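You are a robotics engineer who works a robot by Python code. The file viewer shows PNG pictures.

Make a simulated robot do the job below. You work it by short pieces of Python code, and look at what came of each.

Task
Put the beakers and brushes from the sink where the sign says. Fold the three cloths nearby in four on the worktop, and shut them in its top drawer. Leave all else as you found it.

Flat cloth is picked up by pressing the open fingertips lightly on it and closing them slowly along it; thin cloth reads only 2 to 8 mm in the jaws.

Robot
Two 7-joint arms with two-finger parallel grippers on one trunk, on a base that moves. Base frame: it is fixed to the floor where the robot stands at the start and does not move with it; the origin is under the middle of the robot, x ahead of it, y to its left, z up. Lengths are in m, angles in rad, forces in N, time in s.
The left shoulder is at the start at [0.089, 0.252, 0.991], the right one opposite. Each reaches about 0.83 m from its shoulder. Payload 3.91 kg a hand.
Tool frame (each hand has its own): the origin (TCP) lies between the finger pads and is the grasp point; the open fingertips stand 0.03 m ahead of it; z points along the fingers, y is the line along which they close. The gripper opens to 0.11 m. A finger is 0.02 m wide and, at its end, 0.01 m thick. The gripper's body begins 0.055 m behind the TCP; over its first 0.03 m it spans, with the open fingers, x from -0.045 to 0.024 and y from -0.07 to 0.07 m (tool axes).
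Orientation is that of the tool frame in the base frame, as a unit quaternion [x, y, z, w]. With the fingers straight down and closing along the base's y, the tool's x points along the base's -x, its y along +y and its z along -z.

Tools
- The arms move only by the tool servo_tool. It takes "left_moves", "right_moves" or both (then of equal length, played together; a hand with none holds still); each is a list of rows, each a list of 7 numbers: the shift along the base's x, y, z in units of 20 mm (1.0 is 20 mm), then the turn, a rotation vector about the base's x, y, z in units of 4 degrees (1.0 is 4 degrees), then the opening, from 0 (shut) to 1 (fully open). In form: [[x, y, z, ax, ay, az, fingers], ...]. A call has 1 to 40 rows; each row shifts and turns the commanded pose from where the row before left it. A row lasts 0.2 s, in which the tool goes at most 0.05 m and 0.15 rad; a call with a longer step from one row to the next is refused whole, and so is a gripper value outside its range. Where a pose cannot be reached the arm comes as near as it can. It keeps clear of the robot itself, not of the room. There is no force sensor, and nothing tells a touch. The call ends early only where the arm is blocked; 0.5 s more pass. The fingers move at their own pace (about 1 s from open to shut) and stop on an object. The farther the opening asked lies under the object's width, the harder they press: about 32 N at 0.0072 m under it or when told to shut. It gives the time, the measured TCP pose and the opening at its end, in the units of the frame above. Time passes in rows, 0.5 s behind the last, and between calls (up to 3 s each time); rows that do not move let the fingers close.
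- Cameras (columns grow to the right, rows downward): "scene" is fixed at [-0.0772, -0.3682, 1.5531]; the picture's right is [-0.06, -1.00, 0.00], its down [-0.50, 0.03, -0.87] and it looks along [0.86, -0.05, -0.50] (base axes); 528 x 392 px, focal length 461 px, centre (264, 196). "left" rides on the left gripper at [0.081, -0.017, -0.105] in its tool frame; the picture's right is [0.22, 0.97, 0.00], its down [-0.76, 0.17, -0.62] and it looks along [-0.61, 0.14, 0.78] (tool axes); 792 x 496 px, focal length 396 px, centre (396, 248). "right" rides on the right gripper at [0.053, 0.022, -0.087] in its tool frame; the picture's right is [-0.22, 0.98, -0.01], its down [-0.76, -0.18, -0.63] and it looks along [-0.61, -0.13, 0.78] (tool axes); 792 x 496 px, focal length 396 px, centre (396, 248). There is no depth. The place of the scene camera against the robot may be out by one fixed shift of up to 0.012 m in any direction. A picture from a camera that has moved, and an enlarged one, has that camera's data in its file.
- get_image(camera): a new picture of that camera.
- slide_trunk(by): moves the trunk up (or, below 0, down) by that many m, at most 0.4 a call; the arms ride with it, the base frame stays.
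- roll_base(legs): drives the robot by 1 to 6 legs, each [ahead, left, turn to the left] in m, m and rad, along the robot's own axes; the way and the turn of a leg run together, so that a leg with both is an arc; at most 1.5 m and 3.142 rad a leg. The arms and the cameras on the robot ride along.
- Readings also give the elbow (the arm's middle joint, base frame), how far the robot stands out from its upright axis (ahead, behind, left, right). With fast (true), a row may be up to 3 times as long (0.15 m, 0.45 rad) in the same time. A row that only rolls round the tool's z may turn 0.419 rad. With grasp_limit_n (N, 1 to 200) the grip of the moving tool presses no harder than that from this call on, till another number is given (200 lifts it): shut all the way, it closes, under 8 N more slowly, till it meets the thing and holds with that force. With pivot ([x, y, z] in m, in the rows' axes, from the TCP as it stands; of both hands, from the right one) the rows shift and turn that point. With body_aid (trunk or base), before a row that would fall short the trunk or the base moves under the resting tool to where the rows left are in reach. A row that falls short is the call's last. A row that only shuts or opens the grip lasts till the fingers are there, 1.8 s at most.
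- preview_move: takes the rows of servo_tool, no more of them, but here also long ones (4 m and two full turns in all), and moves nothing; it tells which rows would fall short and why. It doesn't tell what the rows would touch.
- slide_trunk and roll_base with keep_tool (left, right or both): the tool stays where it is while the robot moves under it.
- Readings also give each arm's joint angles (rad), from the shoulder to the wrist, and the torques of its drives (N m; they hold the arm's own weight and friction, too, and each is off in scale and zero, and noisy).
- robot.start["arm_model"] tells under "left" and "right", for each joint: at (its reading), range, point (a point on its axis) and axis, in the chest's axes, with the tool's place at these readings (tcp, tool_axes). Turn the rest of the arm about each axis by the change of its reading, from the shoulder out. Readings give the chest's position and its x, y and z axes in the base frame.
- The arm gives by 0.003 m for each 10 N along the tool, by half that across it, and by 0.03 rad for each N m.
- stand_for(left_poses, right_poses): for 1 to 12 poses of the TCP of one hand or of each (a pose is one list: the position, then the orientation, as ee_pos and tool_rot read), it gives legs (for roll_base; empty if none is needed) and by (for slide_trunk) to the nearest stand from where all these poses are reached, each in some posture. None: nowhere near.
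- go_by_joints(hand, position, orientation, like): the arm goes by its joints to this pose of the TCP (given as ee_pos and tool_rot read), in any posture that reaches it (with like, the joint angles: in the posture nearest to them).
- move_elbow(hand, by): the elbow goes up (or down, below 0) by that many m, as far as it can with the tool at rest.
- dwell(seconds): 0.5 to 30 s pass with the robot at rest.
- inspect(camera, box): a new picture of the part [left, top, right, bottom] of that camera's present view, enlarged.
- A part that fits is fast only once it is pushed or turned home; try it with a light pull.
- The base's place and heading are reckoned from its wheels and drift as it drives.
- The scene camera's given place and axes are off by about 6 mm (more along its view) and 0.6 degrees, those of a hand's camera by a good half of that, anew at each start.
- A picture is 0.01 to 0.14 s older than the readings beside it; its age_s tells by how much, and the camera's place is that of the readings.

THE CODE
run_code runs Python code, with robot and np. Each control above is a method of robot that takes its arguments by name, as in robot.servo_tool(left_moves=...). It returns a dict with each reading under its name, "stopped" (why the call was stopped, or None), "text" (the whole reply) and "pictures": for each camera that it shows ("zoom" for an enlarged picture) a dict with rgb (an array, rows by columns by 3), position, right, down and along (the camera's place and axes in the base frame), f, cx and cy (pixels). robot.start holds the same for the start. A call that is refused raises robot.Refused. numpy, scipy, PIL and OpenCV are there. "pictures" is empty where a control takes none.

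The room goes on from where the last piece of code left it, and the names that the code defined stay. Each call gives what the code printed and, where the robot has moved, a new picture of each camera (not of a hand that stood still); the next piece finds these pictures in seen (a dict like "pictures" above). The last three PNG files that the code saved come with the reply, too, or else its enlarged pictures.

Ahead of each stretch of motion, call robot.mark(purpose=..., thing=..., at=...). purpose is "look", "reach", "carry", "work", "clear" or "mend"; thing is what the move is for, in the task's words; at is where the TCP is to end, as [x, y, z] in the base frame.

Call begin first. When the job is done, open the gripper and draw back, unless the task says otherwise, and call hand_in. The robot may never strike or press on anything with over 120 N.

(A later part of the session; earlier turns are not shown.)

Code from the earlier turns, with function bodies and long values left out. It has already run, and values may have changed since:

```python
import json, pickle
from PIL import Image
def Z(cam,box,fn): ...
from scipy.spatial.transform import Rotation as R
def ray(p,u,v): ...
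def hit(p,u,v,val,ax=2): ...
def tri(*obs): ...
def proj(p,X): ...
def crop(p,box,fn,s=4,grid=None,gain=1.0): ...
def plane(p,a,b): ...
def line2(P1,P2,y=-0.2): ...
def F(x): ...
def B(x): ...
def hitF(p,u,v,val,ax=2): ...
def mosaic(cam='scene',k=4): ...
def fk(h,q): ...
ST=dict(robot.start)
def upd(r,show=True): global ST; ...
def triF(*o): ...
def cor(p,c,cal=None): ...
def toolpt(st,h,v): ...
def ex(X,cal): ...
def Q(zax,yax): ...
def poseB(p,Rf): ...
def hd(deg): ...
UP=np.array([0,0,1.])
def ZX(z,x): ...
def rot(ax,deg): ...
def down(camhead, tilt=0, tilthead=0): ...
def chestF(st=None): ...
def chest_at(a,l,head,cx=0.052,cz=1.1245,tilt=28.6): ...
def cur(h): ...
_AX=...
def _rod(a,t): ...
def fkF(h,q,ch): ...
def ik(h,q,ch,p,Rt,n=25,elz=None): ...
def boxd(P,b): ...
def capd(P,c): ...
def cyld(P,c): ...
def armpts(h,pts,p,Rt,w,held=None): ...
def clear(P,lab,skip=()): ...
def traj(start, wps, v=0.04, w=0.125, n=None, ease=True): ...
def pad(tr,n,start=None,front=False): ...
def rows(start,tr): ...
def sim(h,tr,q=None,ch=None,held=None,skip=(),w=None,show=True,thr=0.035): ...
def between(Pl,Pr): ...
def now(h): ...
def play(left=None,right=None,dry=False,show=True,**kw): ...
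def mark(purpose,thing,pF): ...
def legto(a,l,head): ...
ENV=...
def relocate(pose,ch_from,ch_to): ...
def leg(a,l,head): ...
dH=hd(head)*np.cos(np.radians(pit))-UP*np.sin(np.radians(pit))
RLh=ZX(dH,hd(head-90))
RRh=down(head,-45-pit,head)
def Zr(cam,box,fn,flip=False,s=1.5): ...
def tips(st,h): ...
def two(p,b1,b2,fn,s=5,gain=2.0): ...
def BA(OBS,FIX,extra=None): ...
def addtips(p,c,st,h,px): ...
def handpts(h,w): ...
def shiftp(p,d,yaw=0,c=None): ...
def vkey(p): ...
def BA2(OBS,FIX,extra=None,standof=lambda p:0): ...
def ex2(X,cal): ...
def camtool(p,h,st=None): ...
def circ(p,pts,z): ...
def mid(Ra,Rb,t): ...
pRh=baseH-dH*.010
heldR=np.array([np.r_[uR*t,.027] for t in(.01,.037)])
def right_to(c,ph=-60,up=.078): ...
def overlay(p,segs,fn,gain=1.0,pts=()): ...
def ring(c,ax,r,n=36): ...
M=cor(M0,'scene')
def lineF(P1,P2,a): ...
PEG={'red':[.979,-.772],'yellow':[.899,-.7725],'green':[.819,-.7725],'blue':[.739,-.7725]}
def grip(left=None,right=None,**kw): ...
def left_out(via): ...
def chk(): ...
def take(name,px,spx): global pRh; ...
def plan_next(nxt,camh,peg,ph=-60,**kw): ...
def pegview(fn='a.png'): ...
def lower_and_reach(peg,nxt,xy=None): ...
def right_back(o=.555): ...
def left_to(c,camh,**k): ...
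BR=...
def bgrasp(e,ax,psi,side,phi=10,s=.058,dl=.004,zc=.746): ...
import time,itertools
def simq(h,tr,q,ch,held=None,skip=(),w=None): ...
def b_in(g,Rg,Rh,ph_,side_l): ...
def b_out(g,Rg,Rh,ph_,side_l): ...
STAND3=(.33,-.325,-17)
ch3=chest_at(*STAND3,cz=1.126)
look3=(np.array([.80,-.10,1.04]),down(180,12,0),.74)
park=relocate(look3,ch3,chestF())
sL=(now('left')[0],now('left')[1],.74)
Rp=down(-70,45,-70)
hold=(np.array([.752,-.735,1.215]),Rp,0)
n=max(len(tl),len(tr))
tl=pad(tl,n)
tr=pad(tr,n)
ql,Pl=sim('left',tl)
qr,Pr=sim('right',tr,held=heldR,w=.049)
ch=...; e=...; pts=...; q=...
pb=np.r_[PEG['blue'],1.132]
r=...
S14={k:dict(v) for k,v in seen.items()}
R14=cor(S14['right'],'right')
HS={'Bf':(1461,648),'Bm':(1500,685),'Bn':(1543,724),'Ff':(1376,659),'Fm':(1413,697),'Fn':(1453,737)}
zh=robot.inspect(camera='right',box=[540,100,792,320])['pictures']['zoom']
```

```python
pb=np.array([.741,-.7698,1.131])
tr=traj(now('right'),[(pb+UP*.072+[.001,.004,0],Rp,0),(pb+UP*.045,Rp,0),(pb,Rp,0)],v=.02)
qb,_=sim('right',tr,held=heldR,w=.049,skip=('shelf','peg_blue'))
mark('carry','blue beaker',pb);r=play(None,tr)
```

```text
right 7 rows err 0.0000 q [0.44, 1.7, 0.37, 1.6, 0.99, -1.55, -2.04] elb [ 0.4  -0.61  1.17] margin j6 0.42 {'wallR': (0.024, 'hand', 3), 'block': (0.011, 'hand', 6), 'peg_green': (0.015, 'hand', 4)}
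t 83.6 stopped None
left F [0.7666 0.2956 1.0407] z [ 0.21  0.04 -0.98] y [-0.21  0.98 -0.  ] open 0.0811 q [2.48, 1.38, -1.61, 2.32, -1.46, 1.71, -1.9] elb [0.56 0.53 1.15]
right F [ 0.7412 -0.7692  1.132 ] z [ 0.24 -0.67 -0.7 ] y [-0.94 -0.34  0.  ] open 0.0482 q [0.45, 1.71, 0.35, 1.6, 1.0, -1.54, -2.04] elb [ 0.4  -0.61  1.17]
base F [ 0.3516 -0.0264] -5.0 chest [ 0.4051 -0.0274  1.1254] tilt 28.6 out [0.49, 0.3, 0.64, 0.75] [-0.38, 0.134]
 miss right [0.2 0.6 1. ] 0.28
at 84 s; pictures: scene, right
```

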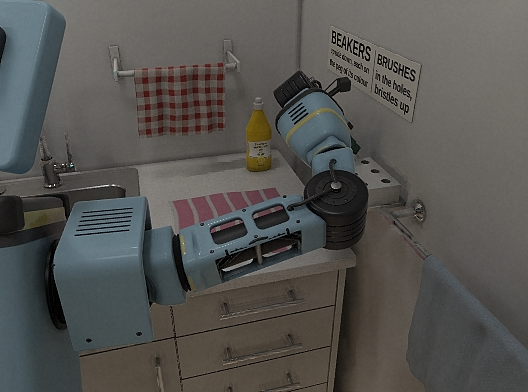

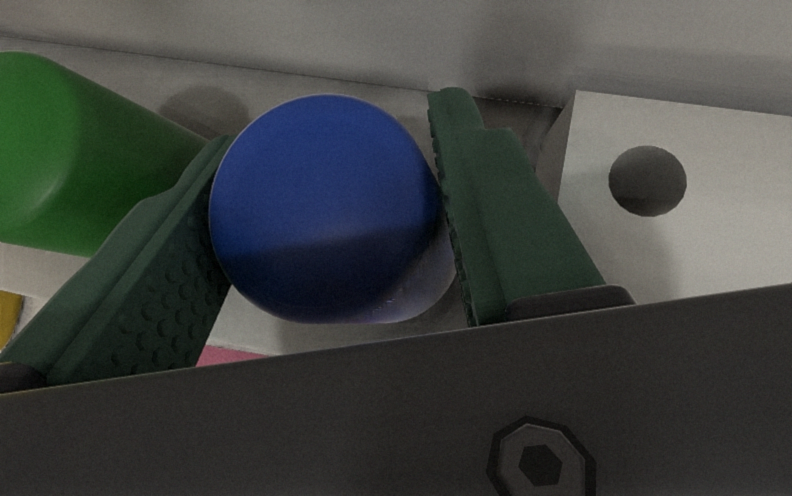

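```python
S15={k:dict(v) for k,v in seen.items()}
print('hole',triF((R14,586,157),(cor(S15['right'],'right'),647,181)),triF((R14,547,107),(cor(S15['right'],'right'),576,90)))
mark('clear','blue beaker',cur('right')[0])
r=grip(None,.555,show=False);print(ST['right_opening'])
ENV['peg_blue']=('y',[.741,-.77,.025,1.07,1.143])
ch=chestF();p,Rp_,_=now('right')
for qt in([-.05,.12,0,1.95,0,-1.45,0],[-.05,.12,0,1.95,0,-1.45,-1.57],[.0,.15,0.1,1.9,0.2,-1.5,-1.2]):
    x,Rx,pts,_=fkF('right',np.array(qt),ch);print(x.round(3),Rx[:,2].round(2),Rx[:,0].round(2),pts[3].round(2))
Rk=down(-90,-8,0);pk=np.array([.475,-.33,.63])
tr=traj(now('right'),[(p-Rp_[:,2]*.065,Rp_,.555),(np.array([.60,-.63,1.13]),mid(Rp_,Rk,.3),.555),(np.array([.49,-.56,.95]),mid(Rp_,Rk,.65),.555),(np.array([.47,-.42,.72]),mid(Rp_,Rk,.95),.555),(pk,Rk,.555)])
qk,_=sim('right',tr);play(None,tr,dry=True)
```

```text
hole (array([ 0.6712, -0.7934,  1.1107]), [0.0001, 0.0001]) (array([ 0.6925, -0.8097,  1.119 ]), [0.0003, 0.0003])
0.0611
[ 0.539 -0.341  0.548] [-0.05 -0.1  -0.99] [-1.    0.03  0.05] [ 0.25 -0.31  0.82]
[ 0.539 -0.341  0.548] [-0.05 -0.1  -0.99] [-0.02 -0.99  0.1 ] [ 0.25 -0.31  0.82]
[ 0.546 -0.36   0.546] [-0.08  0.03 -1.  ] [-0.48 -0.88  0.01] [ 0.27 -0.32  0.81]
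right 23 rows err 0.0233 q [1.58, 1.05, -2.44, 2.3, 0.48, -0.98, 0.05] elb [ 0.53 -0.57  1.01] margin j4 0.01 {'front': (0.019, 'fore', 22), 'righttop': (0.019, 'fore', 22), 'wallR': (0.035, 'hand', 0), 'block': (0.014, 'hand', 0), 'peg_green': (0.011, 'hand', 0), 'peg_blue': (0.003, 'hand', 0)}
preview 23 right hand would fall short: row 12, 13, 14, 15, 16, 17, 18, 19, 20, 21, 22, 23 (row 12: joint 4 at its end (1 is at the shoulder); short by 0.021 m and 0.017 rad; another posture of the arm reaches the last pose; with body_aid the robot looks for a place from which the rows are in reach)
at 84 s; pictures: scene, right
```

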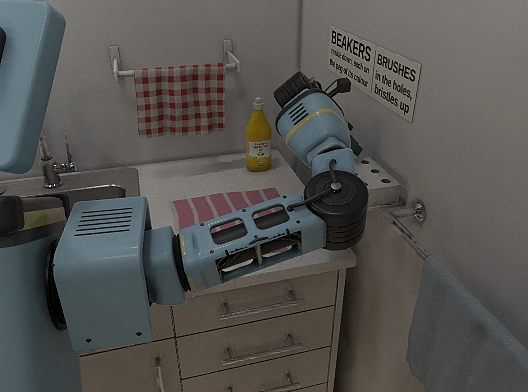

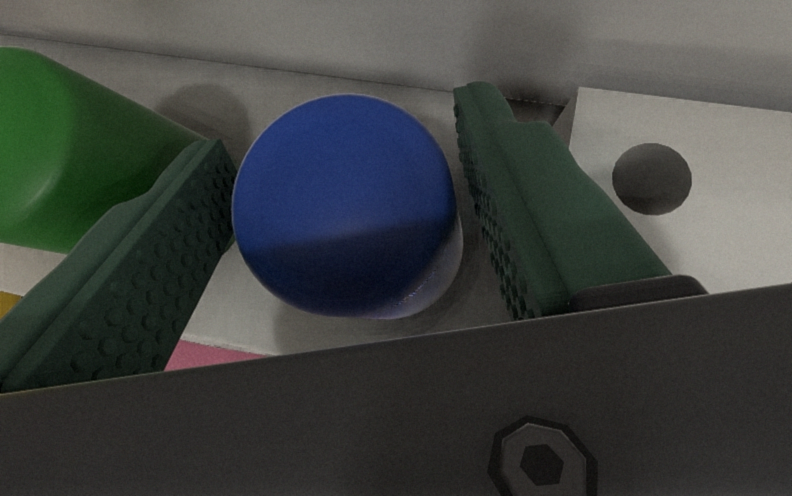

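```python
def bodyclear(P,lab,ch):
    Pc=(P[:,:3]-ch[0])@ch[1];m=np.array([l in('hand','fore','elbow') for l in lab])
    d1=boxd(Pc,[-.14,.14,-.19,.19,-.36,.10]);d2=boxd(Pc,[-.08,.12,-.16,.16,.1,.42])
    hd_=ch[1][:,1];Rz=np.array([np.cross(hd_,UP),hd_,UP]).T;Pb=(P[:,:3]-np.r_[ch[0][:2],0])@Rz
    d3=boxd(Pb,[-.36,.12,-.13,.13,0,.85]);d4=boxd(Pb,[-.35,.22,-.28,.28,0,.35])
    return float((np.minimum.reduce([d1,d2,d3,d4])-P[:,3])[m].min())
def qclear(h,q,ch,w=.06,held=None,skip=()):
    x,Rx,pts,_=fkF(h,q,ch);P,lab=armpts(h,pts,x,Rx,w,held);c=clear(P,lab,skip);n=min(c,key=lambda k:c[k][0]);return c[n][0],n,c[n][1],bodyclear(P,lab,ch),x,P
def jpath(h,q0,q1,ch,n=14,**k):
    o=[qclear(h,q0+(q1-q0)*t,ch,**k) for t in np.linspace(0,1,n)];X=np.array([x[4] for x in o]);a,b=X[0],X[-1]
    dev=capd(X,(a,b,0)).max();i=int(np.argmin([x[0] for x in o]))
    return (round(float(o[i][0]),3),o[i][1],o[i][2],i),round(min(x[3] for x in o),3),round(float(dev),3),round(float(min(a[2],b[2])-X[:,2].min()),3)
ret=(p-Rp_[:,2]*.07+np.array([-.03,.05,0]),rot(hd(-160),-20)@Rp_,.555);print(ret[0],ret[1][:,2])
trr=traj(now('right'),[(p-Rp_[:,2]*.05,Rp_,.555),ret]);q0,_=sim('right',trr)
rg=_AX['right'][3];rng=np.random.default_rng(0)
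def cost(q):
    if ((q<rg[:,0]+.15)|(q>rg[:,1]-.15)).any():return 99
    e3=qclear('right',q,ch3);c=0
    c+=30*max(0,.06-e3[0])+30*max(0,.05-e3[3])+10*max(0,e3[5][:,0].max()-.50)+10*max(0,(e3[5][e3[5][:,0]>.42,2].max() if (e3[5][:,0]>.42).any() else 0)-1.02)
    a,b,dev,sink=jpath('right',q0,q,ch,10)
    return c+30*max(0,.04-a[0])+30*max(0,.04-b)+10*max(0,dev-.16)+10*max(0,sink-.02)+.03*np.abs(q-q0).sum()
best=[]
t0=time.time()
for trial in range(4):
    q=np.array([-.3,.15,0,2.1,.5,-.8,-1.5])+rng.normal(size=7)*[.2,.05,.3,.15,.8,.8,.5];c=cost(q);sg=.3
    for it in range(260):
        qn=q+rng.normal(size=7)*sg*rng.random()*(rng.random(7)<.5);cn=cost(qn)
        if cn<c:q,c=qn,cn
    best.append((c,q));print(round(c,3),q.round(2),jpath('right',q0,q,ch),qclear('right',q,ch3)[:5],time.time()-t0)
```

```text
[ 0.69439839 -0.6724414   1.18111003] [ 0.1428002  -0.40140146 -0.90470159]
right 6 rows err 0.0000 q [0.54, 1.8, 0.47, 1.66, 1.42, -1.91, -1.97] elb [ 0.4 -0.6  1.2] margin j6 0.10 {'wallR': (0.035, 'hand', 0), 'block': (0.012, 'hand', 0), 'peg_green': (0.013, 'hand', 0), 'peg_blue': (0.005, 'hand', 0)}
3.936 [-0.38  0.24  0.09  1.54 -0.18 -1.36 -0.53] ((-0.073, 'righttop', 'hand', 6), 0.069, 0.225, 0.0) (np.float64(0.059697186434132354), 'wallR', 'hand', 0.0688036022911286, array([ 0.10356119, -0.72350195,  0.50032359])) 2.068772077560425
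4.024 [-0.76  0.2   0.1   1.16 -1.02 -0.73 -2.04] ((-0.052, 'front', 'hand', 5), 0.064, 0.326, 0.013) (np.float64(0.06124723824092271), 'wallR', 'hand', 0.06418070759892557, array([-0.15046416, -0.72041896,  0.57572211])) 4.082832336425781
3.624 [-0.52  0.26  0.13  1.57 -0.31 -1.85 -1.34] ((-0.058, 'front', 'hand', 5), 0.075, 0.241, 0.011) (np.float64(0.061447211078730773), 'towel', 'fore', 0.07549944049441216, array([-0.00852819, -0.72084066,  0.62136313])) 5.846338987350464
4.129 [-0.66  0.19  0.23  1.47 -0.   -0.93  0.  ] ((-0.069, 'righttop', 'hand', 5), 0.057, 0.282, 0.009) (np.float64(0.06999234877832847), 'towel', 'fore', 0.056991448479037074, array([-0.03762733, -0.68616086,  0.52001043])) 7.849205017089844
at 84 s; pictures: none, as the robot has not moved
```

```python
def evalpath(h,tr,q,ch,w=.06,held=None,skip=(),frm=0):
    q=np.array(q);rg=_AX[h][3];dmin=9;bmin=9;mg=9;err=0;qs=[];wl=None
    for i,(p_,Rt,o) in enumerate(tr):
        q,e,pts=ik(h,q,ch,p_,Rt,n=8);qs.append(q);err=max(err,e);mg=min(mg,np.minimum(q-rg[:,0],rg[:,1]-q).min())
        if i>=frm:
            P,lab=armpts(h,pts,p_,Rt,w,held);c=clear(P,lab,skip);n=min(c,key=lambda k:c[k][0])
            if c[n][0]<dmin:dmin=c[n][0];wl=(n,c[n][1],i)
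            bmin=min(bmin,bodyclear(P,lab,ch))
    qs=np.array(qs);return dict(q=q,d=dmin,wl=wl,b=bmin,mg=mg,err=err,travel=np.abs(np.diff(qs,axis=0)).sum(),jump=np.abs(np.diff(qs,axis=0)).max(),qs=qs)
def mk(x):
    w=[(p-Rp_[:,2]*.05,Rp_,.555)]
    for i in range(4):
        v=x[6*i:6*i+6];w.append((v[:3].copy(),R.from_rotvec(v[3:]*3).as_matrix()@down(-80),.555))
    return w
x0=np.array([.66,-.62,1.08,-.2,-.1,0, .50,-.62,1.0,-.1,0,0, .45,-.55,.78,0,0,0, .42,-.36,.58,0,0,0])
def cost(x,v=.06,w=.2,full=False):
    tr=traj(now('right'),mk(x),v=v,w=w,ease=False);o=evalpath('right',tr,ST['right_joint angles'],ch,frm=2);e3=qclear('right',o['q'],ch3)
    c=30*max(0,.06-e3[0])+30*max(0,.05-e3[3])+10*max(0,e3[5][:,0].max()-.51)+30*max(0,.035-o['d'])+30*max(0,.04-o['b'])+50*o['err']+2*max(0,.3-o['mg'])+.03*o['travel']+.02*len(tr)+2*max(0,o['jump']-.4)+1.5*max(0,o['q'][1]-.3)
    return (c,o,e3) if full else c
t0=time.time();res=[]
for trial in range(3):
    x=x0+rng.normal(size=24)*.02*(trial>0);c=cost(x)
    t1=time.time()
    while time.time()-t1<15:
        xn=x+rng.normal(size=24)*.08*rng.random()*(rng.random(24)<.25);cn=cost(xn)
        if cn<c:x,c=xn,cn
    c,o,e3=cost(x,.04,.125,True);res.append((c,x));print(round(c,2),{k:(np.round(v,3).tolist() if k not in('wl','qs') else v if k=='wl' else 0) for k,v in o.items()},e3[:5]);print(x.reshape(4,6).round(2))
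```

```text
2.5 {'q': [-0.55, 0.156, 0.094, 2.164, 0.12, -1.119, -1.79], 'd': 0.004, 'wl': ('block', 'hand', 2), 'b': 0.041, 'mg': 0.036, 'err': 0.0, 'travel': 9.823, 'jump': 0.243, 'qs': 0} (np.float64(0.06948792052410846), 'towel', 'fore', 0.04138737898585966, array([ 0.29820903, -0.64829508,  0.57707368]))
[[ 0.68 -0.63  1.01 -0.2  -0.12 -0.  ]
 [ 0.55 -0.63  0.97 -0.17 -0.02  0.06]
 [ 0.44 -0.59  0.8  -0.01  0.09 -0.02]
 [ 0.39 -0.35  0.58 -0.02  0.   -0.  ]]
3.04 {'q': [-0.189, 0.13, 0.052, 1.718, -0.173, -1.087, -1.691], 'd': 0.008, 'wl': ('block', 'hand', 2), 'b': 0.032, 'mg': 0.038, 'err': 0.0, 'travel': 12.163, 'jump': 0.253, 'qs': 0} (np.float64(0.07008819586881034), 'wallR', 'hand', 0.03176931024659198, array([ 0.34295594, -0.71023398,  0.47853954]))
[[ 0.7  -0.61  1.01 -0.2  -0.17  0.1 ]
 [ 0.48 -0.62  0.95 -0.05  0.01  0.02]
 [ 0.47 -0.6   0.74  0.02 -0.04 -0.12]
 [ 0.45 -0.4   0.48 -0.09  0.02 -0.01]]
1.97 {'q': [-0.348, 0.242, -0.033, 2.129, -0.04, -1.224, -1.677], 'd': 0.015, 'wl': ('block', 'hand', 2), 'b': 0.05, 'mg': 0.052, 'err': 0.0, 'travel': 12.106, 'jump': 0.303, 'qs': 0} (np.float64(0.06563790520772572), 'towel', 'fore', 0.04994879392333232, array([ 0.37290068, -0.67164535,  0.5725251 ]))
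[[ 0.68 -0.62  1.06 -0.22 -0.18 -0.03]
 [ 0.5  -0.63  1.01 -0.13  0.    0.06]
 [ 0.43 -0.57  0.8   0.02 -0.   -0.03]
 [ 0.47 -0.35  0.57 -0.06 -0.02  0.02]]
at 84 s; pictures: none, as the robot has not moved
```

```python
def mk2(x):
    Rr=R.from_rotvec(x[3:6]*3).as_matrix()@down(-80)
    return [(p-Rp_[:,2]*.05,Rp_,.555),(np.array([.70,-.655,1.165]),mid(Rp_,Rr,.25),.555),(x[:3].copy(),Rr,.555)]
def cost(x,v=.06,w=.2,full=False):
    q=x[6:]*3
    if ((q<rg[:,0]+.15)|(q>rg[:,1]-.15)).any():return 99
    tr=traj(now('right'),mk2(x),v=v,w=w,ease=False);o=evalpath('right',tr,ST['right_joint angles'],ch,frm=3 if not full else 4);e3=qclear('right',q,ch3)
    a,b,dev,sink=jpath('right',o['q'],q,ch,9 if not full else 25)
    c=30*max(0,.06-e3[0])+30*max(0,.06-e3[3])+10*max(0,e3[5][:,0].max()-.51)+10*max(0,e3[5][-20:-8,2].max()-.98)+30*max(0,.035-o['d'])+50*o['err']+3*max(0,.25-o['mg'])+.03*(o['travel']+np.abs(q-o['q']).sum())
    c+=30*max(0,.045-a[0])+30*max(0,.05-b)+10*max(0,dev-.16)+10*max(0,sink-.02)
    return (c,o,e3,(a,b,dev,sink)) if full else c
x0=np.r_[.54,-.64,1.04,-.2,-.05,0,np.array([-.4,.2,0,2.1,0,-1.2,-1.7])/3];res=[]
for trial in range(3):
    x=x0+rng.normal(size=13)*.02*(trial>0);c=cost(x);t1=time.time()
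    while time.time()-t1<14:
        xn=x+rng.normal(size=13)*.08*rng.random()*(rng.random(13)<.35);cn=cost(xn)
        if cn<c:x,c=xn,cn
    c,o,e3,jp=cost(x,.04,.125,True);res.append((c,x));print(round(c,2),{k:(np.round(v,3).tolist() if k not in('wl','qs') else v if k=='wl' else 0) for k,v in o.items()},e3[:5],jp);print(x[:6].round(2),(x[6:]*3).round(2))
```

```text
2.95 {'q': [0.152, 2.227, 0.243, 2.42, 1.78, -1.899, -0.654], 'd': 0.077, 'wl': ('front', 'hand', 9), 'b': 0.126, 'mg': 0.044, 'err': 0.0, 'travel': 4.917, 'jump': 0.216, 'qs': 0} (np.float64(0.06124362230140824), 'towel', 'elbow', 0.06210167605478632, array([ 0.08417921, -0.55134479,  0.69243038])) ((-0.022, 'front', 'hand', 8), 0.062, 0.149, 0.009)
[ 0.59 -0.49  1.03 -0.27  0.13 -0.06] [-0.84  0.39 -0.06  2.26  0.4  -1.79 -1.77]
8.89 {'q': [1.461, 2.543, -1.932, 2.314, -1.315, -0.264, 0.105], 'd': 0.033, 'wl': ('shelf', 'hand', 6), 'b': 0.204, 'mg': 0.01, 'err': 0.011, 'travel': 15.305, 'jump': 1.337, 'qs': 0} (np.float64(0.08027873289600859), 'towel', 'fore', 0.06717718978077253, array([ 0.09410884, -0.6175485 ,  0.60739629])) ((-0.121, 'righttop', 'hand', 10), 0.067, 0.325, 0.035)
[ 0.48 -0.64  0.91 -0.22 -0.24  0.17] [-0.76  0.25  0.03  2.07  0.04 -1.49 -1.77]
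3.82 {'q': [-0.067, 2.271, 0.493, 2.442, 1.37, -1.97, 0.333], 'd': 0.077, 'wl': ('block', 'hand', 4), 'b': 0.098, 'mg': 0.032, 'err': 0.0, 'travel': 6.402, 'jump': 0.297, 'qs': 0} (np.float64(0.061442366355378225), 'towel', 'fore', 0.05964004967819375, array([ 0.28364491, -0.57017474,  0.5910774 ])) ((-0.048, 'front', 'hand', 10), 0.06, 0.155, 0.0)
[ 0.67 -0.48  1.04 -0.32 -0.17 -0.29] [-0.4   0.24  0.01  2.11  0.52 -1.64 -1.  ]
at 84 s; pictures: none, as the robot has not moved
```

```python
ret=(p-Rp_[:,2]*.085+np.array([-.01,.015,0]),Rp_,.555)
trr=traj(now('right'),[(p-Rp_[:,2]*.05,Rp_,.555),ret]);q0,_=sim('right',trr)
for ab in(.25,.21,.17):
    chb=chest_at(ab,-.026,-5,cz=1.126)
    def cost(q):
        if ((q<rg[:,0]+.2)|(q>rg[:,1]-.2)).any():return 99
        e3=qclear('right',q,ch3);a,b,dev,sink=jpath('right',q0,q,chb,10)
        return 30*max(0,.06-e3[0])+30*max(0,.06-e3[3])+10*max(0,e3[5][:,0].max()-.52)+30*max(0,.045-a[0])+30*max(0,.05-b)+10*max(0,dev-.17)+10*max(0,sink-.02)+.03*np.abs(q-q0).sum()+.05*np.abs(q-[-.3,.15,0,2.0,0,-1.2,-1.7]).sum()
    q=np.array([-.3,.15,0,2.0,0,-1.2,-1.7]);c=cost(q);t1=time.time()
    while time.time()-t1<8:
        qn=q+rng.normal(size=7)*.3*rng.random()*(rng.random(7)<.5);cn=cost(qn)
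        if cn<c:q,c=qn,cn
    print(ab,round(c,2),q.round(2).tolist(),jpath('right',q0,q,chb,25),qclear('right',q,ch3)[:5])
```

```text
right 4 rows err 0.0000 q [0.6, 1.73, 0.42, 1.8, 1.05, -1.82, -1.97] elb [ 0.39 -0.61  1.18] margin j6 0.19 {'block': (0.012, 'hand', 0), 'peg_green': (0.013, 'hand', 0), 'peg_blue': (0.005, 'hand', 0)}
0.25 2.11 [-0.4, 0.28, 0.02, 1.89, -0.31, -1.74, -1.64] ((-0.014, 'front', 'hand', 7), 0.08, 0.194, 0.0) (np.float64(0.06104999175754154), 'towel', 'fore', 0.08037487814086254, array([ 0.17373518, -0.73281298,  0.5828959 ]))
0.21 1.57 [-0.28, 0.22, 0.01, 2.05, 0.04, -1.53, -1.91] ((-0.006, 'front', 'hand', 7), 0.06, 0.176, 0.0) (np.float64(0.060042799762909826), 'towel', 'fore', 0.060070500710025065, array([ 0.32613661, -0.67221093,  0.56151278]))
0.17 1.4 [-0.19, 0.23, -0.04, 2.03, 0.43, -1.11, -1.87] ((0.005, 'front', 'hand', 7), 0.061, 0.176, 0.0) (np.float64(0.060839897955692834), 'towel', 'fore', 0.061271371716733025, array([ 0.46197801, -0.61741054,  0.56553358]))
at 84 s; pictures: none, as the robot has not moved
```

```python
x3=np.array([[ 0.68,-0.62,1.06,-0.22,-0.18,-0.03],[0.5,-0.63,1.01,-0.13,0,0.06],[0.43,-0.57,0.8,0.02,0,-0.03],[0.47,-0.35,0.57,-0.06,-0.02,0.02]]).ravel()
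def mk(x):
    w=[(p-Rp_[:,2]*.055,Rp_,.555)]
    for i in range(len(x)//6):
        v=x[6*i:6*i+6];w.append((v[:3].copy(),R.from_rotvec(v[3:]*3).as_matrix()@down(-80),.555))
    return w
tr=traj(now('right'),mk(x3));o=evalpath('right',tr,ST['right_joint angles'],ch)
for t_,q in list(zip(tr,o['qs']))[::2]:print(t_[0].round(2),t_[1][:,2].round(2),q.round(2),fkF('right',q,ch)[2][[3,5]].round(2).tolist())
def cost(x,v=.05,w=.16,full=False):
    tr=traj(now('right'),mk(x),v=v,w=w,ease=False);o=evalpath('right',tr,ST['right_joint angles'],ch,frm=3);e3=qclear('right',o['q'],ch3)
    c=30*max(0,.06-e3[0])+30*max(0,.05-e3[3])+10*max(0,e3[5][:,0].max()-.52)+30*max(0,.035-o['d'])+30*max(0,.04-o['b'])+50*o['err']+8*max(0,.25-o['mg'])+.03*o['travel']+.02*len(tr)+2*max(0,o['jump']-.4)+1.5*max(0,o['q'][1]-.3)
    return (c,o,e3) if full else c
x=x3.copy();c=cost(x);t1=time.time()
while time.time()-t1<50:
    xn=x+rng.normal(size=24)*.07*rng.random()*(rng.random(24)<.2);cn=cost(xn)
    if cn<c:x,c=xn,cn
c,o,e3=cost(x,.04,.125,True);print(round(c,2),{k:(np.round(v,3).tolist() if k not in('wl','qs') else v if k=='wl' else 0) for k,v in o.items()},e3[:5]);print(x.reshape(4,6).round(2));xb=x.copy()
```

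```text
[ 0.74 -0.76  1.15] [ 0.24 -0.67 -0.7 ] [ 0.48  1.73  0.37  1.62  1.01 -1.59 -2.03] [[0.4, -0.61, 1.18], [0.69, -0.63, 1.28]]
[ 0.72 -0.69  1.15] [ 0.28 -0.65 -0.7 ] [ 0.64  1.58  0.39  1.88  0.94 -1.83 -1.92] [[0.4, -0.61, 1.13], [0.66, -0.57, 1.29]]
[ 0.7  -0.64  1.1 ] [ 0.4  -0.62 -0.68] [ 0.43  1.29  0.66  2.18  0.79 -1.92 -1.71] [[0.39, -0.61, 1.04], [0.62, -0.52, 1.23]]
[ 0.65 -0.62  1.05] [ 0.42 -0.59 -0.69] [ 0.16  1.08  0.92  2.38  0.75 -1.92 -1.7 ] [[0.35, -0.58, 0.98], [0.57, -0.51, 1.18]]
[ 0.59 -0.63  1.03] [ 0.29 -0.51 -0.81] [-0.34  1.06  1.39  2.39  1.04 -1.91 -1.8 ] [[0.28, -0.58, 1.02], [0.53, -0.53, 1.19]]
[ 0.53 -0.63  1.02] [ 0.12 -0.42 -0.9 ] [-0.57  0.99  1.6   2.37  1.21 -1.97 -1.97] [[0.24, -0.56, 1.04], [0.5, -0.55, 1.19]]
[ 0.47 -0.62  0.97] [-0.02 -0.28 -0.96] [-0.71  0.85  1.58  2.35  1.28 -1.94 -2.03] [[0.19, -0.53, 1.05], [0.48, -0.57, 1.16]]
[ 0.45 -0.61  0.9 ] [-0.03 -0.1  -0.99] [-0.69  0.7   1.38  2.31  1.29 -1.82 -1.99] [[0.17, -0.5, 1.02], [0.45, -0.59, 1.09]]
[ 0.43 -0.58  0.83] [-0.    0.04 -1.  ] [-0.66  0.59  1.17  2.27  1.24 -1.69 -1.98] [[0.15, -0.47, 1.0], [0.43, -0.59, 1.02]]
[ 0.43 -0.55  0.76] [ 0.    0.06 -1.  ] [-0.62  0.52  0.92  2.27  1.07 -1.54 -1.96] [[0.14, -0.44, 0.98], [0.43, -0.56, 0.95]]
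[ 0.43 -0.5   0.7 ] [ 0.01  0.04 -1.  ] [-0.57  0.44  0.66  2.27  0.83 -1.42 -1.91] [[0.14, -0.42, 0.95], [0.43, -0.51, 0.89]]
[ 0.44 -0.44  0.64] [ 0.02 -0.01 -1.  ] [-0.49  0.35  0.39  2.25  0.52 -1.33 -1.84] [[0.15, -0.38, 0.92], [0.44, -0.44, 0.83]]
[ 0.46 -0.38  0.59] [ 0.05 -0.11 -0.99] [-0.4   0.23  0.13  2.19  0.15 -1.25 -1.79] [[0.16, -0.34, 0.89], [0.45, -0.36, 0.78]]
[ 0.47 -0.35  0.57] [ 0.06 -0.18 -0.98] [-0.34  0.15  0.01  2.12 -0.08 -1.21 -1.75] [[0.17, -0.31, 0.87], [0.46, -0.32, 0.76]]
5.07 {'q': [-0.569, 0.06, 0.157, 2.13, 0.02, -0.866, -1.859], 'd': 0.023, 'wl': ('shelf', 'hand', 3), 'b': 0.012, 'mg': 0.03, 'err': 0.0, 'travel': 13.204, 'jump': 0.297, 'qs': 0} (np.float64(0.07881182234270917), 'towel', 'fore', 0.011730136684874562, array([ 0.31144673, -0.67511948,  0.5746053 ]))
[[ 0.75 -0.62  1.   -0.27 -0.18 -0.03]
 [ 0.49 -0.63  1.01 -0.12  0.    0.04]
 [ 0.46 -0.57  0.85  0.02 -0.    0.03]
 [ 0.41 -0.37  0.57 -0.06 -0.06  0.  ]]
at 84 s; pictures: none, as the robot has not moved
```

```python
Rh=down(-105,80,-105);Pleft=[]
for hp in([.58,-.722,1.13],[.625,-.775,1.13],[.58,-.65,1.18]):
    q,e,pts=ik('left',[1.85,-.18,-1.14,1.53,-1.74,.62,-.09],ch3,np.array(hp),Rh,n=60);Pleft.append(armpts('left',pts,np.array(hp),Rh,.04)[0])
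Pleft=np.concatenate(Pleft)
def cost(q,full=False):
    if ((q<rg[:,0]+.15)|(q>rg[:,1]-.15)).any():return 99
    e3=qclear('right',q,ch3);a,b,dev,sink=jpath('right',q0,q,ch,11 if not full else 30);bt=between([Pleft],[e3[5]])[0]
    c=30*max(0,.055-e3[0])+30*max(0,.05-e3[3])+30*max(0,.05-bt)+30*max(0,.035-a[0])+30*max(0,.04-b)+10*max(0,dev-.17)+10*max(0,sink-.02)+.03*np.abs(q-q0).sum()
    return (round(c,2),q.round(2).tolist(),a,b,dev,sink,e3[:5],bt) if full else c
res=[]
for trial in range(6):
    q=np.array([-.6,.15,0,2.3,0,1.2,-1.7])+rng.normal(size=7)*[.2,.05,.3,.1,.9,.3,.4];q=np.clip(q,rg[:,0]+.16,rg[:,1]-.16);c=cost(q);t1=time.time()
    while time.time()-t1<7:
        qn=q+rng.normal(size=7)*.4*rng.random()*(rng.random(7)<.5);cn=cost(qn)
        if cn<c:q,c=qn,cn
    res.append((c,q));print(cost(q,True))
```

```text
(np.float64(4.3), [0.22, 0.5, 0.68, 2.35, 0.06, 1.78, -2.0], (0.024, 'peg_blue', 'hand', 2), 0.113, 0.188, 0.0, (np.float64(-0.06431201640753566), 'wallR', 'hand', 0.11255042413855271, array([ 0.37315918, -0.69041446,  1.10215969])), 0.103)
(np.float64(0.44), [-0.67, 0.09, 2.4, 2.28, 1.52, 0.97, -1.99], (0.029, 'peg_blue', 'hand', 2), 0.053, 0.165, 0.018, (np.float64(0.055640558270287716), 'towel', 'fore', 0.05316010182504176, array([ 0.08597394, -0.65441595,  1.43088553])), 0.263)
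(np.float64(4.44), [-0.05, 0.36, -0.05, 2.36, 1.16, 0.89, -2.02], (-0.06, 'front', 'hand', 22), 0.076, 0.182, 0.041, (np.float64(0.018994471659458625), 'towel', 'elbow', 0.07604615530169409, array([ 0.56401908, -0.7800867 ,  0.98127719])), 0.099)
(np.float64(4.04), [0.18, 0.2, 0.05, 2.36, -0.95, 1.19, -2.1], (-0.055, 'front', 'fore', 22), 0.053, 0.195, 0.0, (np.float64(0.026788149044883497), 'towel', 'fore', 0.05320629944527645, array([ 0.5766657 , -0.53173614,  1.00233187])), 0.053)
(np.float64(3.82), [0.0, 0.18, 0.39, 0.58, 1.42, -0.35, -0.87], (-0.054, 'front', 'hand', 13), 0.059, 0.266, 0.0, (np.float64(0.05905512062883626), 'towel', 'elbow', 0.05872321356163364, array([ 0.15485135, -0.72272025,  0.33786578])), 0.222)
(np.float64(4.65), [-0.03, 0.26, 0.04, 2.32, 0.94, 0.83, -1.97], (-0.063, 'front', 'hand', 22), 0.073, 0.192, 0.047, (np.float64(0.019932581303430508), 'towel', 'fore', 0.07277798714918833, array([ 0.55778771, -0.78439013,  0.98977874])), 0.092)
at 84 s; pictures: none, as the robot has not moved
```

```python
def cost(x,full=False):
    qm,q=x[:7],x[7:]
    if ((qm<rg[:,0]+.1)|(qm>rg[:,1]-.1)|(q<rg[:,0]+.2)|(q>rg[:,1]-.2)).any():return 99
    e3=qclear('right',q,ch3);bt=between([Pleft],[e3[5]])[0];c=30*max(0,.06-e3[0])+30*max(0,.055-e3[3])+30*max(0,.06-bt)+10*max(0,e3[5][:,0].max()-.52);oo=[]
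    for a_,b_ in((q0,qm),(qm,q)):
        a,b,dev,sink=jpath('right',a_,b_,ch,8 if not full else 30);oo.append((a,b,dev,sink))
        c+=30*max(0,.034-a[0])+30*max(0,.05-b)+10*max(0,dev-.15)+10*max(0,sink-.02)+.03*np.abs(a_-b_).sum()
    return (round(c,2),qm.round(2).tolist(),q.round(2).tolist(),oo,e3[:5],bt) if full else c
res=[]
for trial in range(3):
    x=np.r_[-.75,.9,1.5,2.35,1.25,-1.85,-2.0, -.4,.2,.1,2.1,.1,-1.25,-1.8]+rng.normal(size=14)*.03*trial;c=cost(x);t1=time.time()
    while time.time()-t1<12:
        xn=x+rng.normal(size=14)*.25*rng.random()*(rng.random(14)<.3);cn=cost(xn)
        if cn<c:x,c=xn,cn
    res.append((c,x));print(cost(x,True))
```

```text
(np.float64(0.25), [-0.68, 0.93, 1.85, 2.39, 1.41, -1.6, -1.85], [-0.67, 0.19, 0.13, 2.23, 0.58, -1.63, -1.8], [((0.034, 'block', 'hand', 5), 0.265, 0.089, 0.013), ((0.046, 'front', 'hand', 6), 0.056, 0.15, 0.0)], (np.float64(0.060720424212850455), 'towel', 'fore', 0.05612797933289545, array([ 0.19723737, -0.55088584,  0.63810886])), 0.258)
(np.float64(0.92), [-0.45, 1.05, 1.58, 2.36, 1.14, -1.77, -1.96], [-0.37, 0.28, 0.0, 1.81, 0.31, -1.76, -2.01], [((0.031, 'block', 'hand', 7), 0.266, 0.069, 0.001), ((0.014, 'front', 'hand', 6), 0.08, 0.151, 0.0)], (np.float64(0.06509490084189315), 'towel', 'fore', 0.07954487000870454, array([ 0.1715172 , -0.6211363 ,  0.55242125])), 0.244)
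(np.float64(0.55), [-0.54, 1.08, 1.65, 2.3, 1.26, -1.86, -1.97], [-0.63, 0.21, 0.1, 2.29, 0.48, -1.54, -1.94], [((0.029, 'block', 'hand', 6), 0.277, 0.07, 0.001), ((0.028, 'front', 'hand', 6), 0.057, 0.136, 0.0)], (np.float64(0.060673518269814625), 'towel', 'fore', 0.05702217705184615, array([ 0.24348475, -0.57204261,  0.6335686 ])), 0.256)
at 84 s; pictures: none, as the robot has not moved
```

```python
xsol=res[0][1].copy()
ret=(p-Rp_[:,2]*.075+np.array([-.01,.04,0]),Rp_,.555)
trr=traj(now('right'),[(p-Rp_[:,2]*.05,Rp_,.555),ret]);sim('right',trr)
mark('clear','blue beaker',ret[0]);r=play(None,trr)
q0=np.array(ST['right_joint angles']);ch=chestF()
def cost(x,full=False):
    qm,q=x[:7],x[7:]
    if ((qm<rg[:,0]+.1)|(qm>rg[:,1]-.1)|(q<rg[:,0]+.2)|(q>rg[:,1]-.2)).any():return 99
    e3=qclear('right',q,ch3);bt=between([Pleft],[e3[5]])[0];c=30*max(0,.06-e3[0])+30*max(0,.065-e3[3])+30*max(0,.06-bt)+10*max(0,e3[5][:,0].max()-.52);oo=[]
    for a_,b_ in((q0,qm),(qm,q)):
        a,b,dev,sink=jpath('right',a_,b_,ch,9 if not full else 30);oo.append((a,b,dev,sink))
        c+=30*max(0,.05-a[0])+30*max(0,.06-b)+10*max(0,dev-.15)+10*max(0,sink-.02)+.03*np.abs(a_-b_).sum()
    return (round(c,2),qm.round(2).tolist(),q.round(2).tolist(),oo,e3[:5],bt) if full else c
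x=xsol.copy();c=cost(x);t1=time.time()
while time.time()-t1<25:
    xn=x+rng.normal(size=14)*.2*rng.random()*(rng.random(14)<.3);cn=cost(xn)
    if cn<c:x,c=xn,cn
print(cost(x,True));xsol=x
```

```text
right 5 rows err 0.0000 q [0.58, 1.73, 0.42, 1.86, 1.07, -1.83, -1.91] elb [ 0.4  -0.61  1.18] margin j6 0.17 {'wallR': (0.032, 'hand', 0), 'block': (0.01, 'hand', 0), 'peg_green': (0.012, 'hand', 0), 'peg_blue': (0.006, 'hand', 0)}
t 86.5 stopped None
left F [0.7666 0.2956 1.0407] z [ 0.21  0.04 -0.98] y [-0.21  0.98 -0.  ] open 0.0811 q [2.48, 1.38, -1.61, 2.32, -1.46, 1.71, -1.9] elb [0.56 0.53 1.15]
right F [ 0.7143 -0.6789  1.1834] z [ 0.24 -0.67 -0.71] y [-0.94 -0.34  0.  ] open 0.0611 q [0.59, 1.74, 0.4, 1.86, 1.07, -1.83, -1.91] elb [ 0.39 -0.61  1.18]
base F [ 0.3516 -0.0264] -5.0 chest [ 0.4052 -0.0274  1.1254] tilt 28.6 out [0.46, 0.3, 0.64, 0.67] [-0.38, 0.134]
 miss right [ 1.1  0.2 -1.2] 0.28
(np.float64(0.29), [-0.61, 0.98, 1.96, 2.4, 1.55, -1.83, -1.61], [-0.73, 0.22, 0.12, 2.29, 0.48, -1.8, -1.59], [((0.049, 'block', 'hand', 3), 0.253, 0.074, 0.009), ((0.067, 'front', 'hand', 7), 0.067, 0.15, 0.0)], (np.float64(0.060137537914190575), 'towel', 'fore', 0.06680797424629188, array([ 0.15392855, -0.56506058,  0.66995894])), 0.26)
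at 86 s; pictures: scene, right
```

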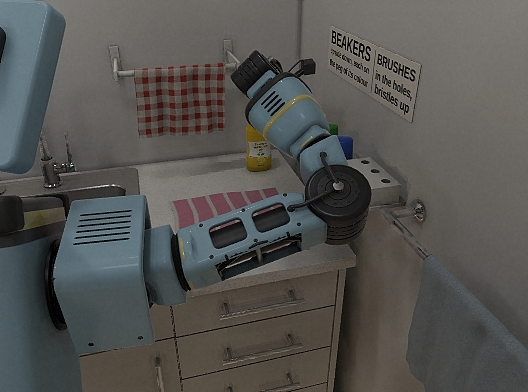

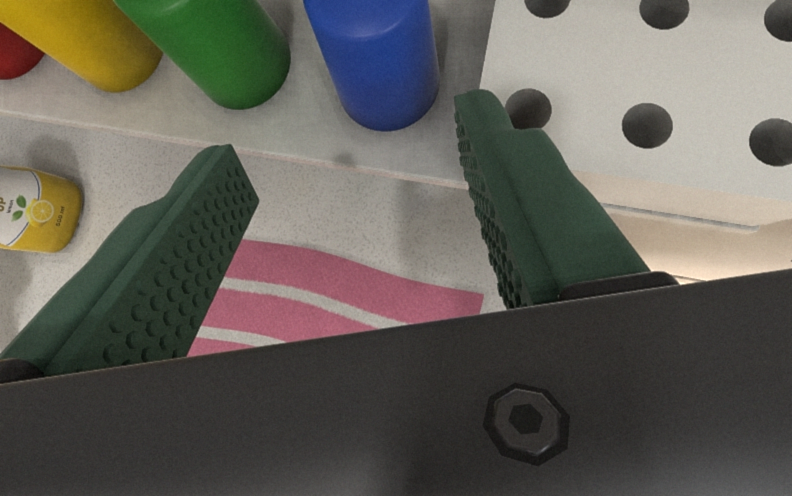

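```python
S16={k:dict(v) for k,v in seen.items()}
def goj(h,q,show=True):
    x,Rx,_,_=fkF(h,np.array(q),chestF());ps=poseB(x,Rx)
    return upd(robot.go_by_joints(hand=h,position=[float(v) for v in ps[:3]],orientation=[float(v) for v in ps[3:]],like=[float(v) for v in q]),show)
mark('clear','blue beaker',fkF('right',xsol[7:],ch)[0])
r=goj('right',xsol[:7]);print(xsol[:7].round(2))
qa=np.array(ST['right_joint angles']);jp=jpath('right',qa,xsol[7:],chestF(),30);print(jp)
if not r['stopped'] and jp[0][0]>.04 and jp[2]<.19:
    r=goj('right',xsol[7:]);print(xsol[7:].round(2))
```

```text
t 90.1 stopped None
left F [0.7666 0.2956 1.0409] z [ 0.21  0.04 -0.98] y [-0.21  0.98 -0.  ] open 0.0811 q [2.5, 1.38, -1.61, 2.32, -1.45, 1.72, -1.9] elb [0.56 0.53 1.15]
right F [ 0.5417 -0.5855  1.106 ] z [ 0.47 -0.33 -0.82] y [-0.88 -0.16 -0.44] open 0.0611 q [-0.78, 0.94, 2.06, 2.4, 1.6, -1.72, -1.61] elb [ 0.21 -0.55  1.08]
base F [ 0.3516 -0.0264] -5.0 chest [ 0.4058 -0.0274  1.122 ] tilt 28.8 out [0.42, 0.3, 0.64, 0.61] [-0.38, 0.134]
[-0.61  0.98  1.96  2.4   1.55 -1.83 -1.61]
((0.079, 'front', 'hand', 7), 0.067, 0.155, 0.0)
t 94.3 stopped None
left F [0.7666 0.2956 1.0407] z [ 0.21  0.04 -0.98] y [-0.21  0.98 -0.  ] open 0.0811 q [2.48, 1.38, -1.6, 2.32, -1.46, 1.72, -1.9] elb [0.56 0.53 1.15]
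right F [ 0.2302 -0.2942  0.6663] z [-0.65  0.26 -0.71] y [-0.75 -0.06  0.66] open 0.0611 q [-0.74, 0.27, 0.09, 2.28, 0.5, -1.77, -1.54] elb [ 0.1  -0.35  0.98]
base F [ 0.3516 -0.0264] -5.0 chest [ 0.4049 -0.0273  1.1255] tilt 28.6 out [0.42, 0.3, 0.64, 0.41] [-0.38, 0.134]
[-0.73  0.22  0.12  2.29  0.48 -1.8  -1.59]
at 94 s; pictures: scene, right
```

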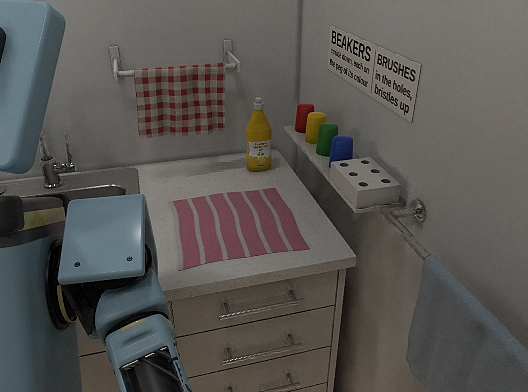

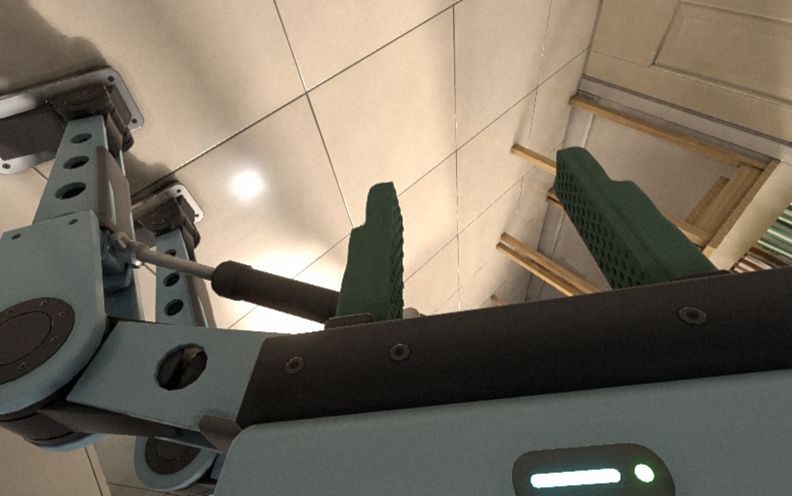

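```python
M3=mosaic();pickle.dump(M3,open('m3.pkl','wb'))
crop(M3,(1100,380,1760,960),'a.png',1,40,1.5)
qr=np.array(ST['right_joint angles']);ql=np.array(ST['left_joint angles'])
for t in np.linspace(0,1,5):
    c_=chest_at(.352+(STAND3[0]-.352)*t,-.026+(STAND3[1]+.026)*t,-5+(STAND3[2]+5)*t,cz=1.126);print(qclear('right',qr,c_)[:3],qclear('left',ql,c_,w=.08)[:3])
lg=leg(*STAND3);print(lg)
mark('reach','brushes in the sink',look3[0]);r=upd(robot.roll_base(legs=[lg]))
```

```text
(np.float64(0.20282864762438968), 'front', 'hand') (np.float64(0.09579096466159022), 'lefttop', 'hand')
(np.float64(0.2251221920313471), 'front', 'hand') (np.float64(0.09559343729223568), 'lefttop', 'hand')
(np.float64(0.19680503895879303), 'towel', 'fore') (np.float64(0.09559343729223613), 'lefttop', 'hand')
(np.float64(0.12713734830259743), 'towel', 'fore') (np.float64(0.11400036650819688), 'front', 'hand')
(np.float64(0.058106471389695546), 'towel', 'fore') (np.float64(0.10582145856490574), 'tap1', 'hand')
[0.03597470890063011, -0.29776672719474223, -0.20877580409572785]
t 97.6 stopped None
left F [ 0.8039 -0.0958  1.0407] z [ 0.21 -0.   -0.98] y [-0.01  1.   -0.  ] open 0.0811 q [2.48, 1.38, -1.6, 2.32, -1.46, 1.72, -1.9] elb [0.65 0.18 1.15]
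right F [ 0.1578 -0.5636  0.6667] z [-0.58  0.39 -0.71] y [-0.75  0.1   0.66] open 0.0611 q [-0.74, 0.27, 0.1, 2.28, 0.51, -1.77, -1.54] elb [ 0.02 -0.59  0.98]
base F [ 0.3367 -0.3262] -16.6 chest [ 0.3835 -0.3374  1.1255] tilt 28.6 out [0.42, 0.3, 0.64, 0.41] [-0.38, 0.134]
at 98 s; pictures: scene, right, left, a.png
```

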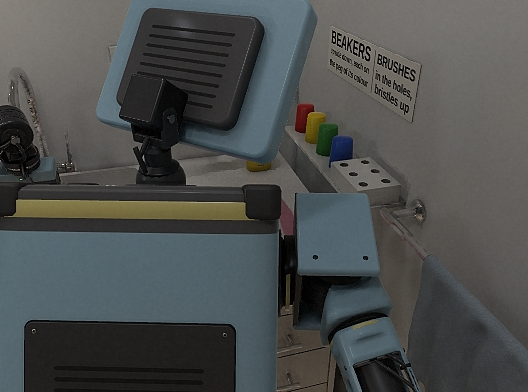

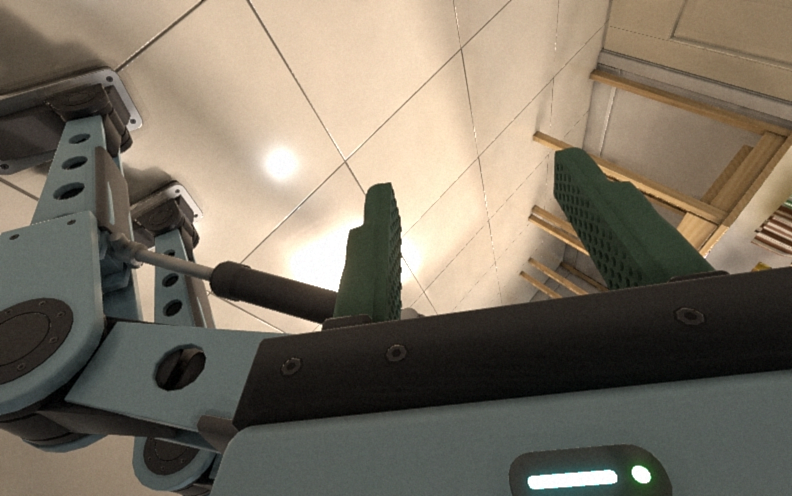

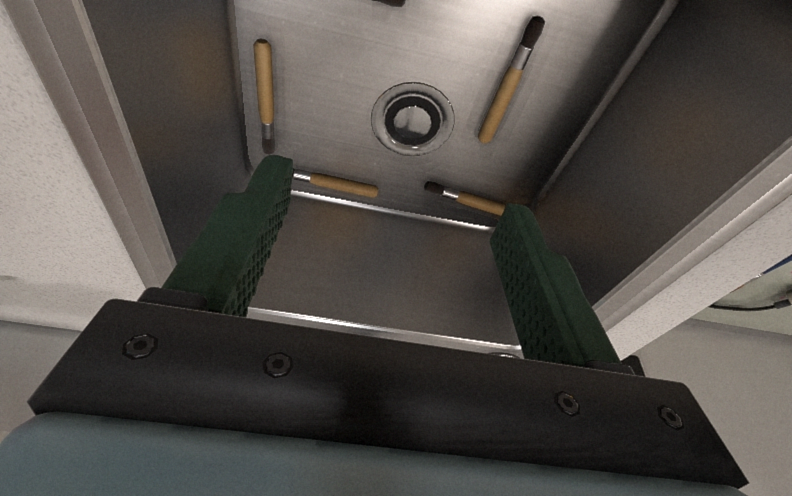

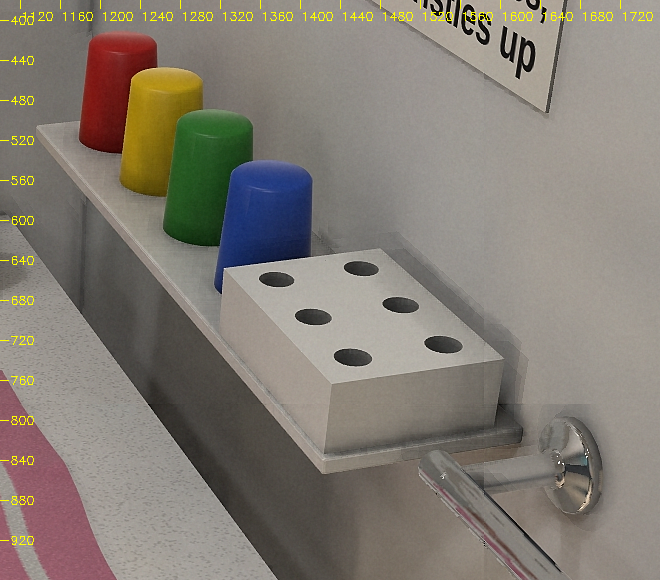

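```python
S17={k:dict(v) for k,v in seen.items()};L17=cor(S17['left'],'left')
z_=robot.inspect(camera='left',box=[300,0,460,60])['pictures']['zoom'];Image.fromarray(np.clip(z_['rgb']*1.4,0,255).astype(np.uint8)).save('a.png')
zb17=robot.inspect(camera='left',box=[220,0,600,240])['pictures']['zoom'];Image.fromarray(np.clip(zb17['rgb']*1.4,0,255).astype(np.uint8)).resize((1584,992)).save('b.png')
print('dark',hitF(L17,374,1,.746),hitF(L17,405,2,.746),'top row',hitF(L17,240,0,.746),hitF(L17,660,0,.746))
for n,pp_ in dict(L=[(484,141),(514,69),(537,17)],R=[(262,40),(267,122),(269,153)],BR=[(379,191),(311,178)],BL=[(458,198),(425,185)]).items():print(n,[hitF(L17,*u,.746)[:2].tolist() for u in pp_])
```

```text
dark [ 0.8358 -0.1234  0.746 ] [ 0.8305 -0.0975  0.746 ] top row [ 0.8616 -0.2366  0.746 ] [0.7808 0.1074 0.746 ]
L [[0.9449, 0.0199], [0.8623, 0.0167], [0.8157, 0.016]]
R [[0.8915, -0.2192], [0.9798, -0.2176], [1.0222, -0.2167]]
BR [[1.048, -0.0799], [1.0483, -0.1661]]
BL [[1.0338, 0.0206], [1.0234, -0.0261]]
at 98 s; pictures: a.png, b.png
```

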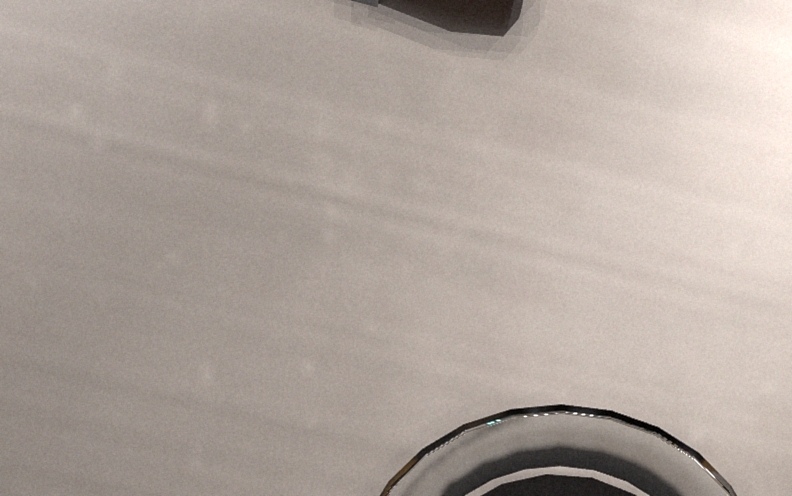

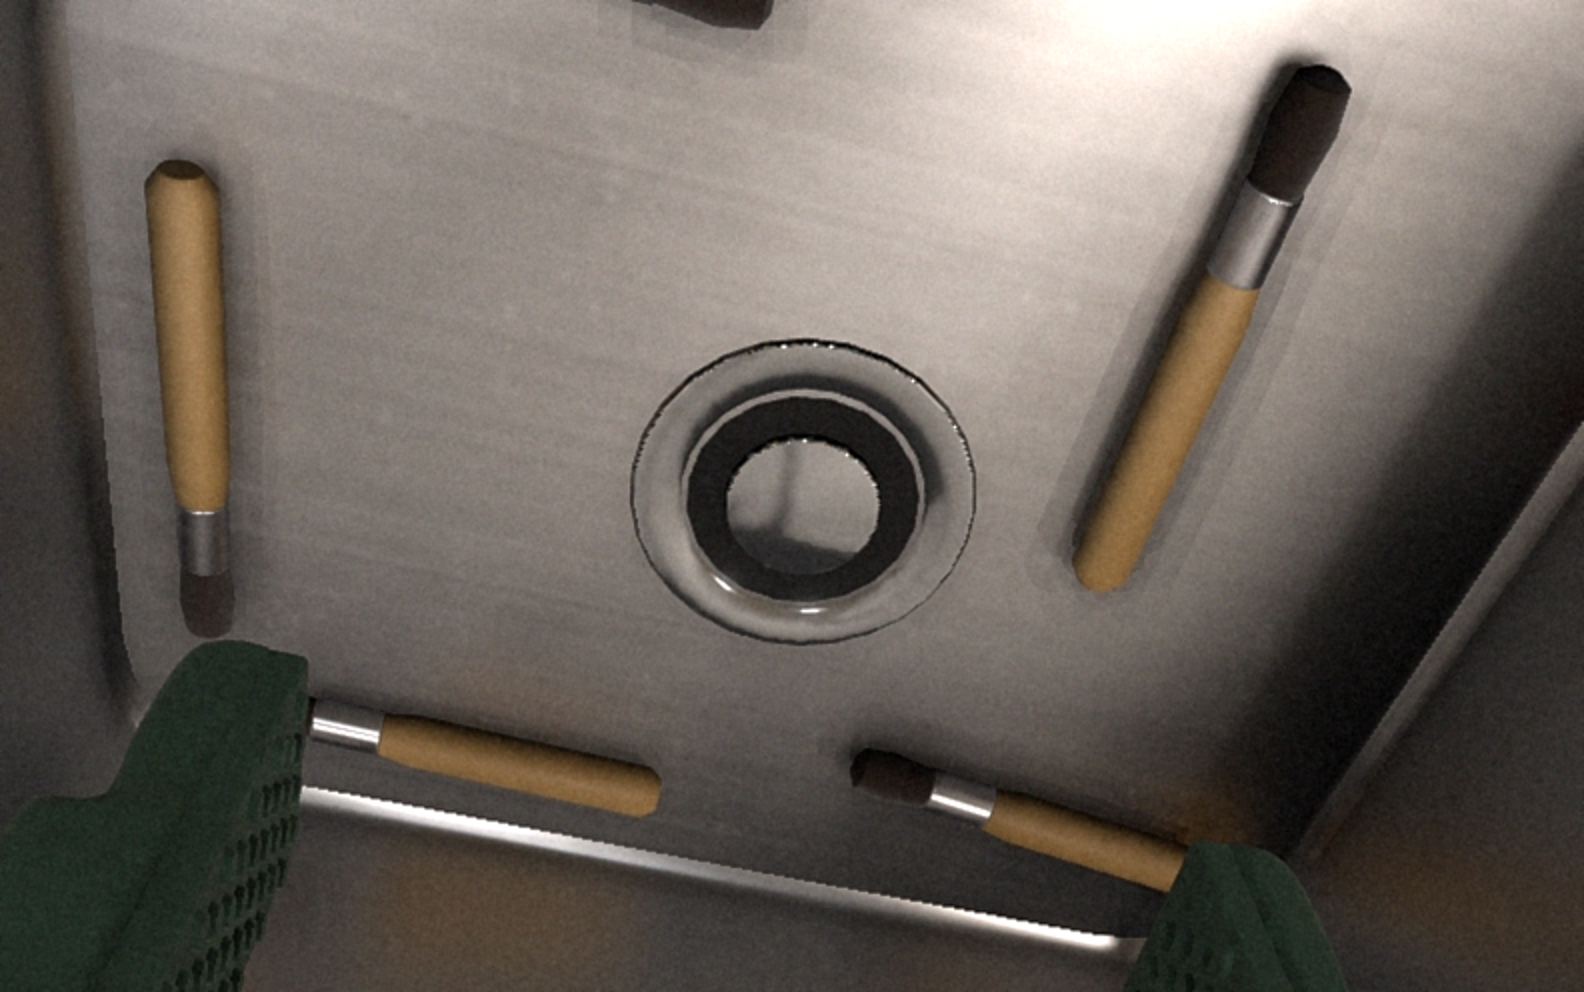

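```python
BR['L']=([.945,.020],[-1,-.03],0,[0,-1]);BR['BL']=([1.046,.105],[-.17,-.985],8,[-1,0]);BR['BR']=([1.048,-.080],[0,-1],15,[-1,0]);BR['R']=([.8915,-.219],[1,.02],15,[0,1])
g,Rg=bgrasp(*BR['L']);pre=g-Rg[:,2]*.035
tl=traj(now('left'),[(pre-Rg[:,2]*.09+[-.005,-.02,0],Rg,.45),(pre,Rg,.36)])
sim('left',tl+traj(tl[-1],[(g,Rg,.36)]))
if 'every' in play(tl,dry=True):
    mark('reach','brush',g);r=play(tl)
```

```text
left 12 rows err 0.0001 q [2.02, 1.43, -2.01, 1.89, -1.89, 1.0, -2.25] elb [0.64 0.19 1.1 ] margin j4 0.20 {'front': (0.02, 'hand', 7), 'floor': (0.002, 'hand', 11)}
preview 9 every row is in reach
t 99.8 stopped None
left F [0.8761 0.0175 0.8059] z [ 0.17  0.01 -0.98] y [-0.03  1.    0.  ] open 0.0482 q [1.97, 1.49, -1.85, 1.96, -1.88, 1.11, -2.27] elb [0.62 0.2  1.1 ]
right F [ 0.1577 -0.564   0.6667] z [-0.58  0.39 -0.71] y [-0.75  0.1   0.66] open 0.0611 q [-0.74, 0.27, 0.1, 2.28, 0.5, -1.77, -1.54] elb [ 0.02 -0.59  0.98]
base F [ 0.3366 -0.3265] -16.6 chest [ 0.3834 -0.3377  1.1255] tilt 28.6 out [0.46, 0.3, 0.65, 0.41] [-0.38, 0.134]
 miss left [-0.4 -0.5 -0.2] 0.3
at 100 s; pictures: scene, left
```

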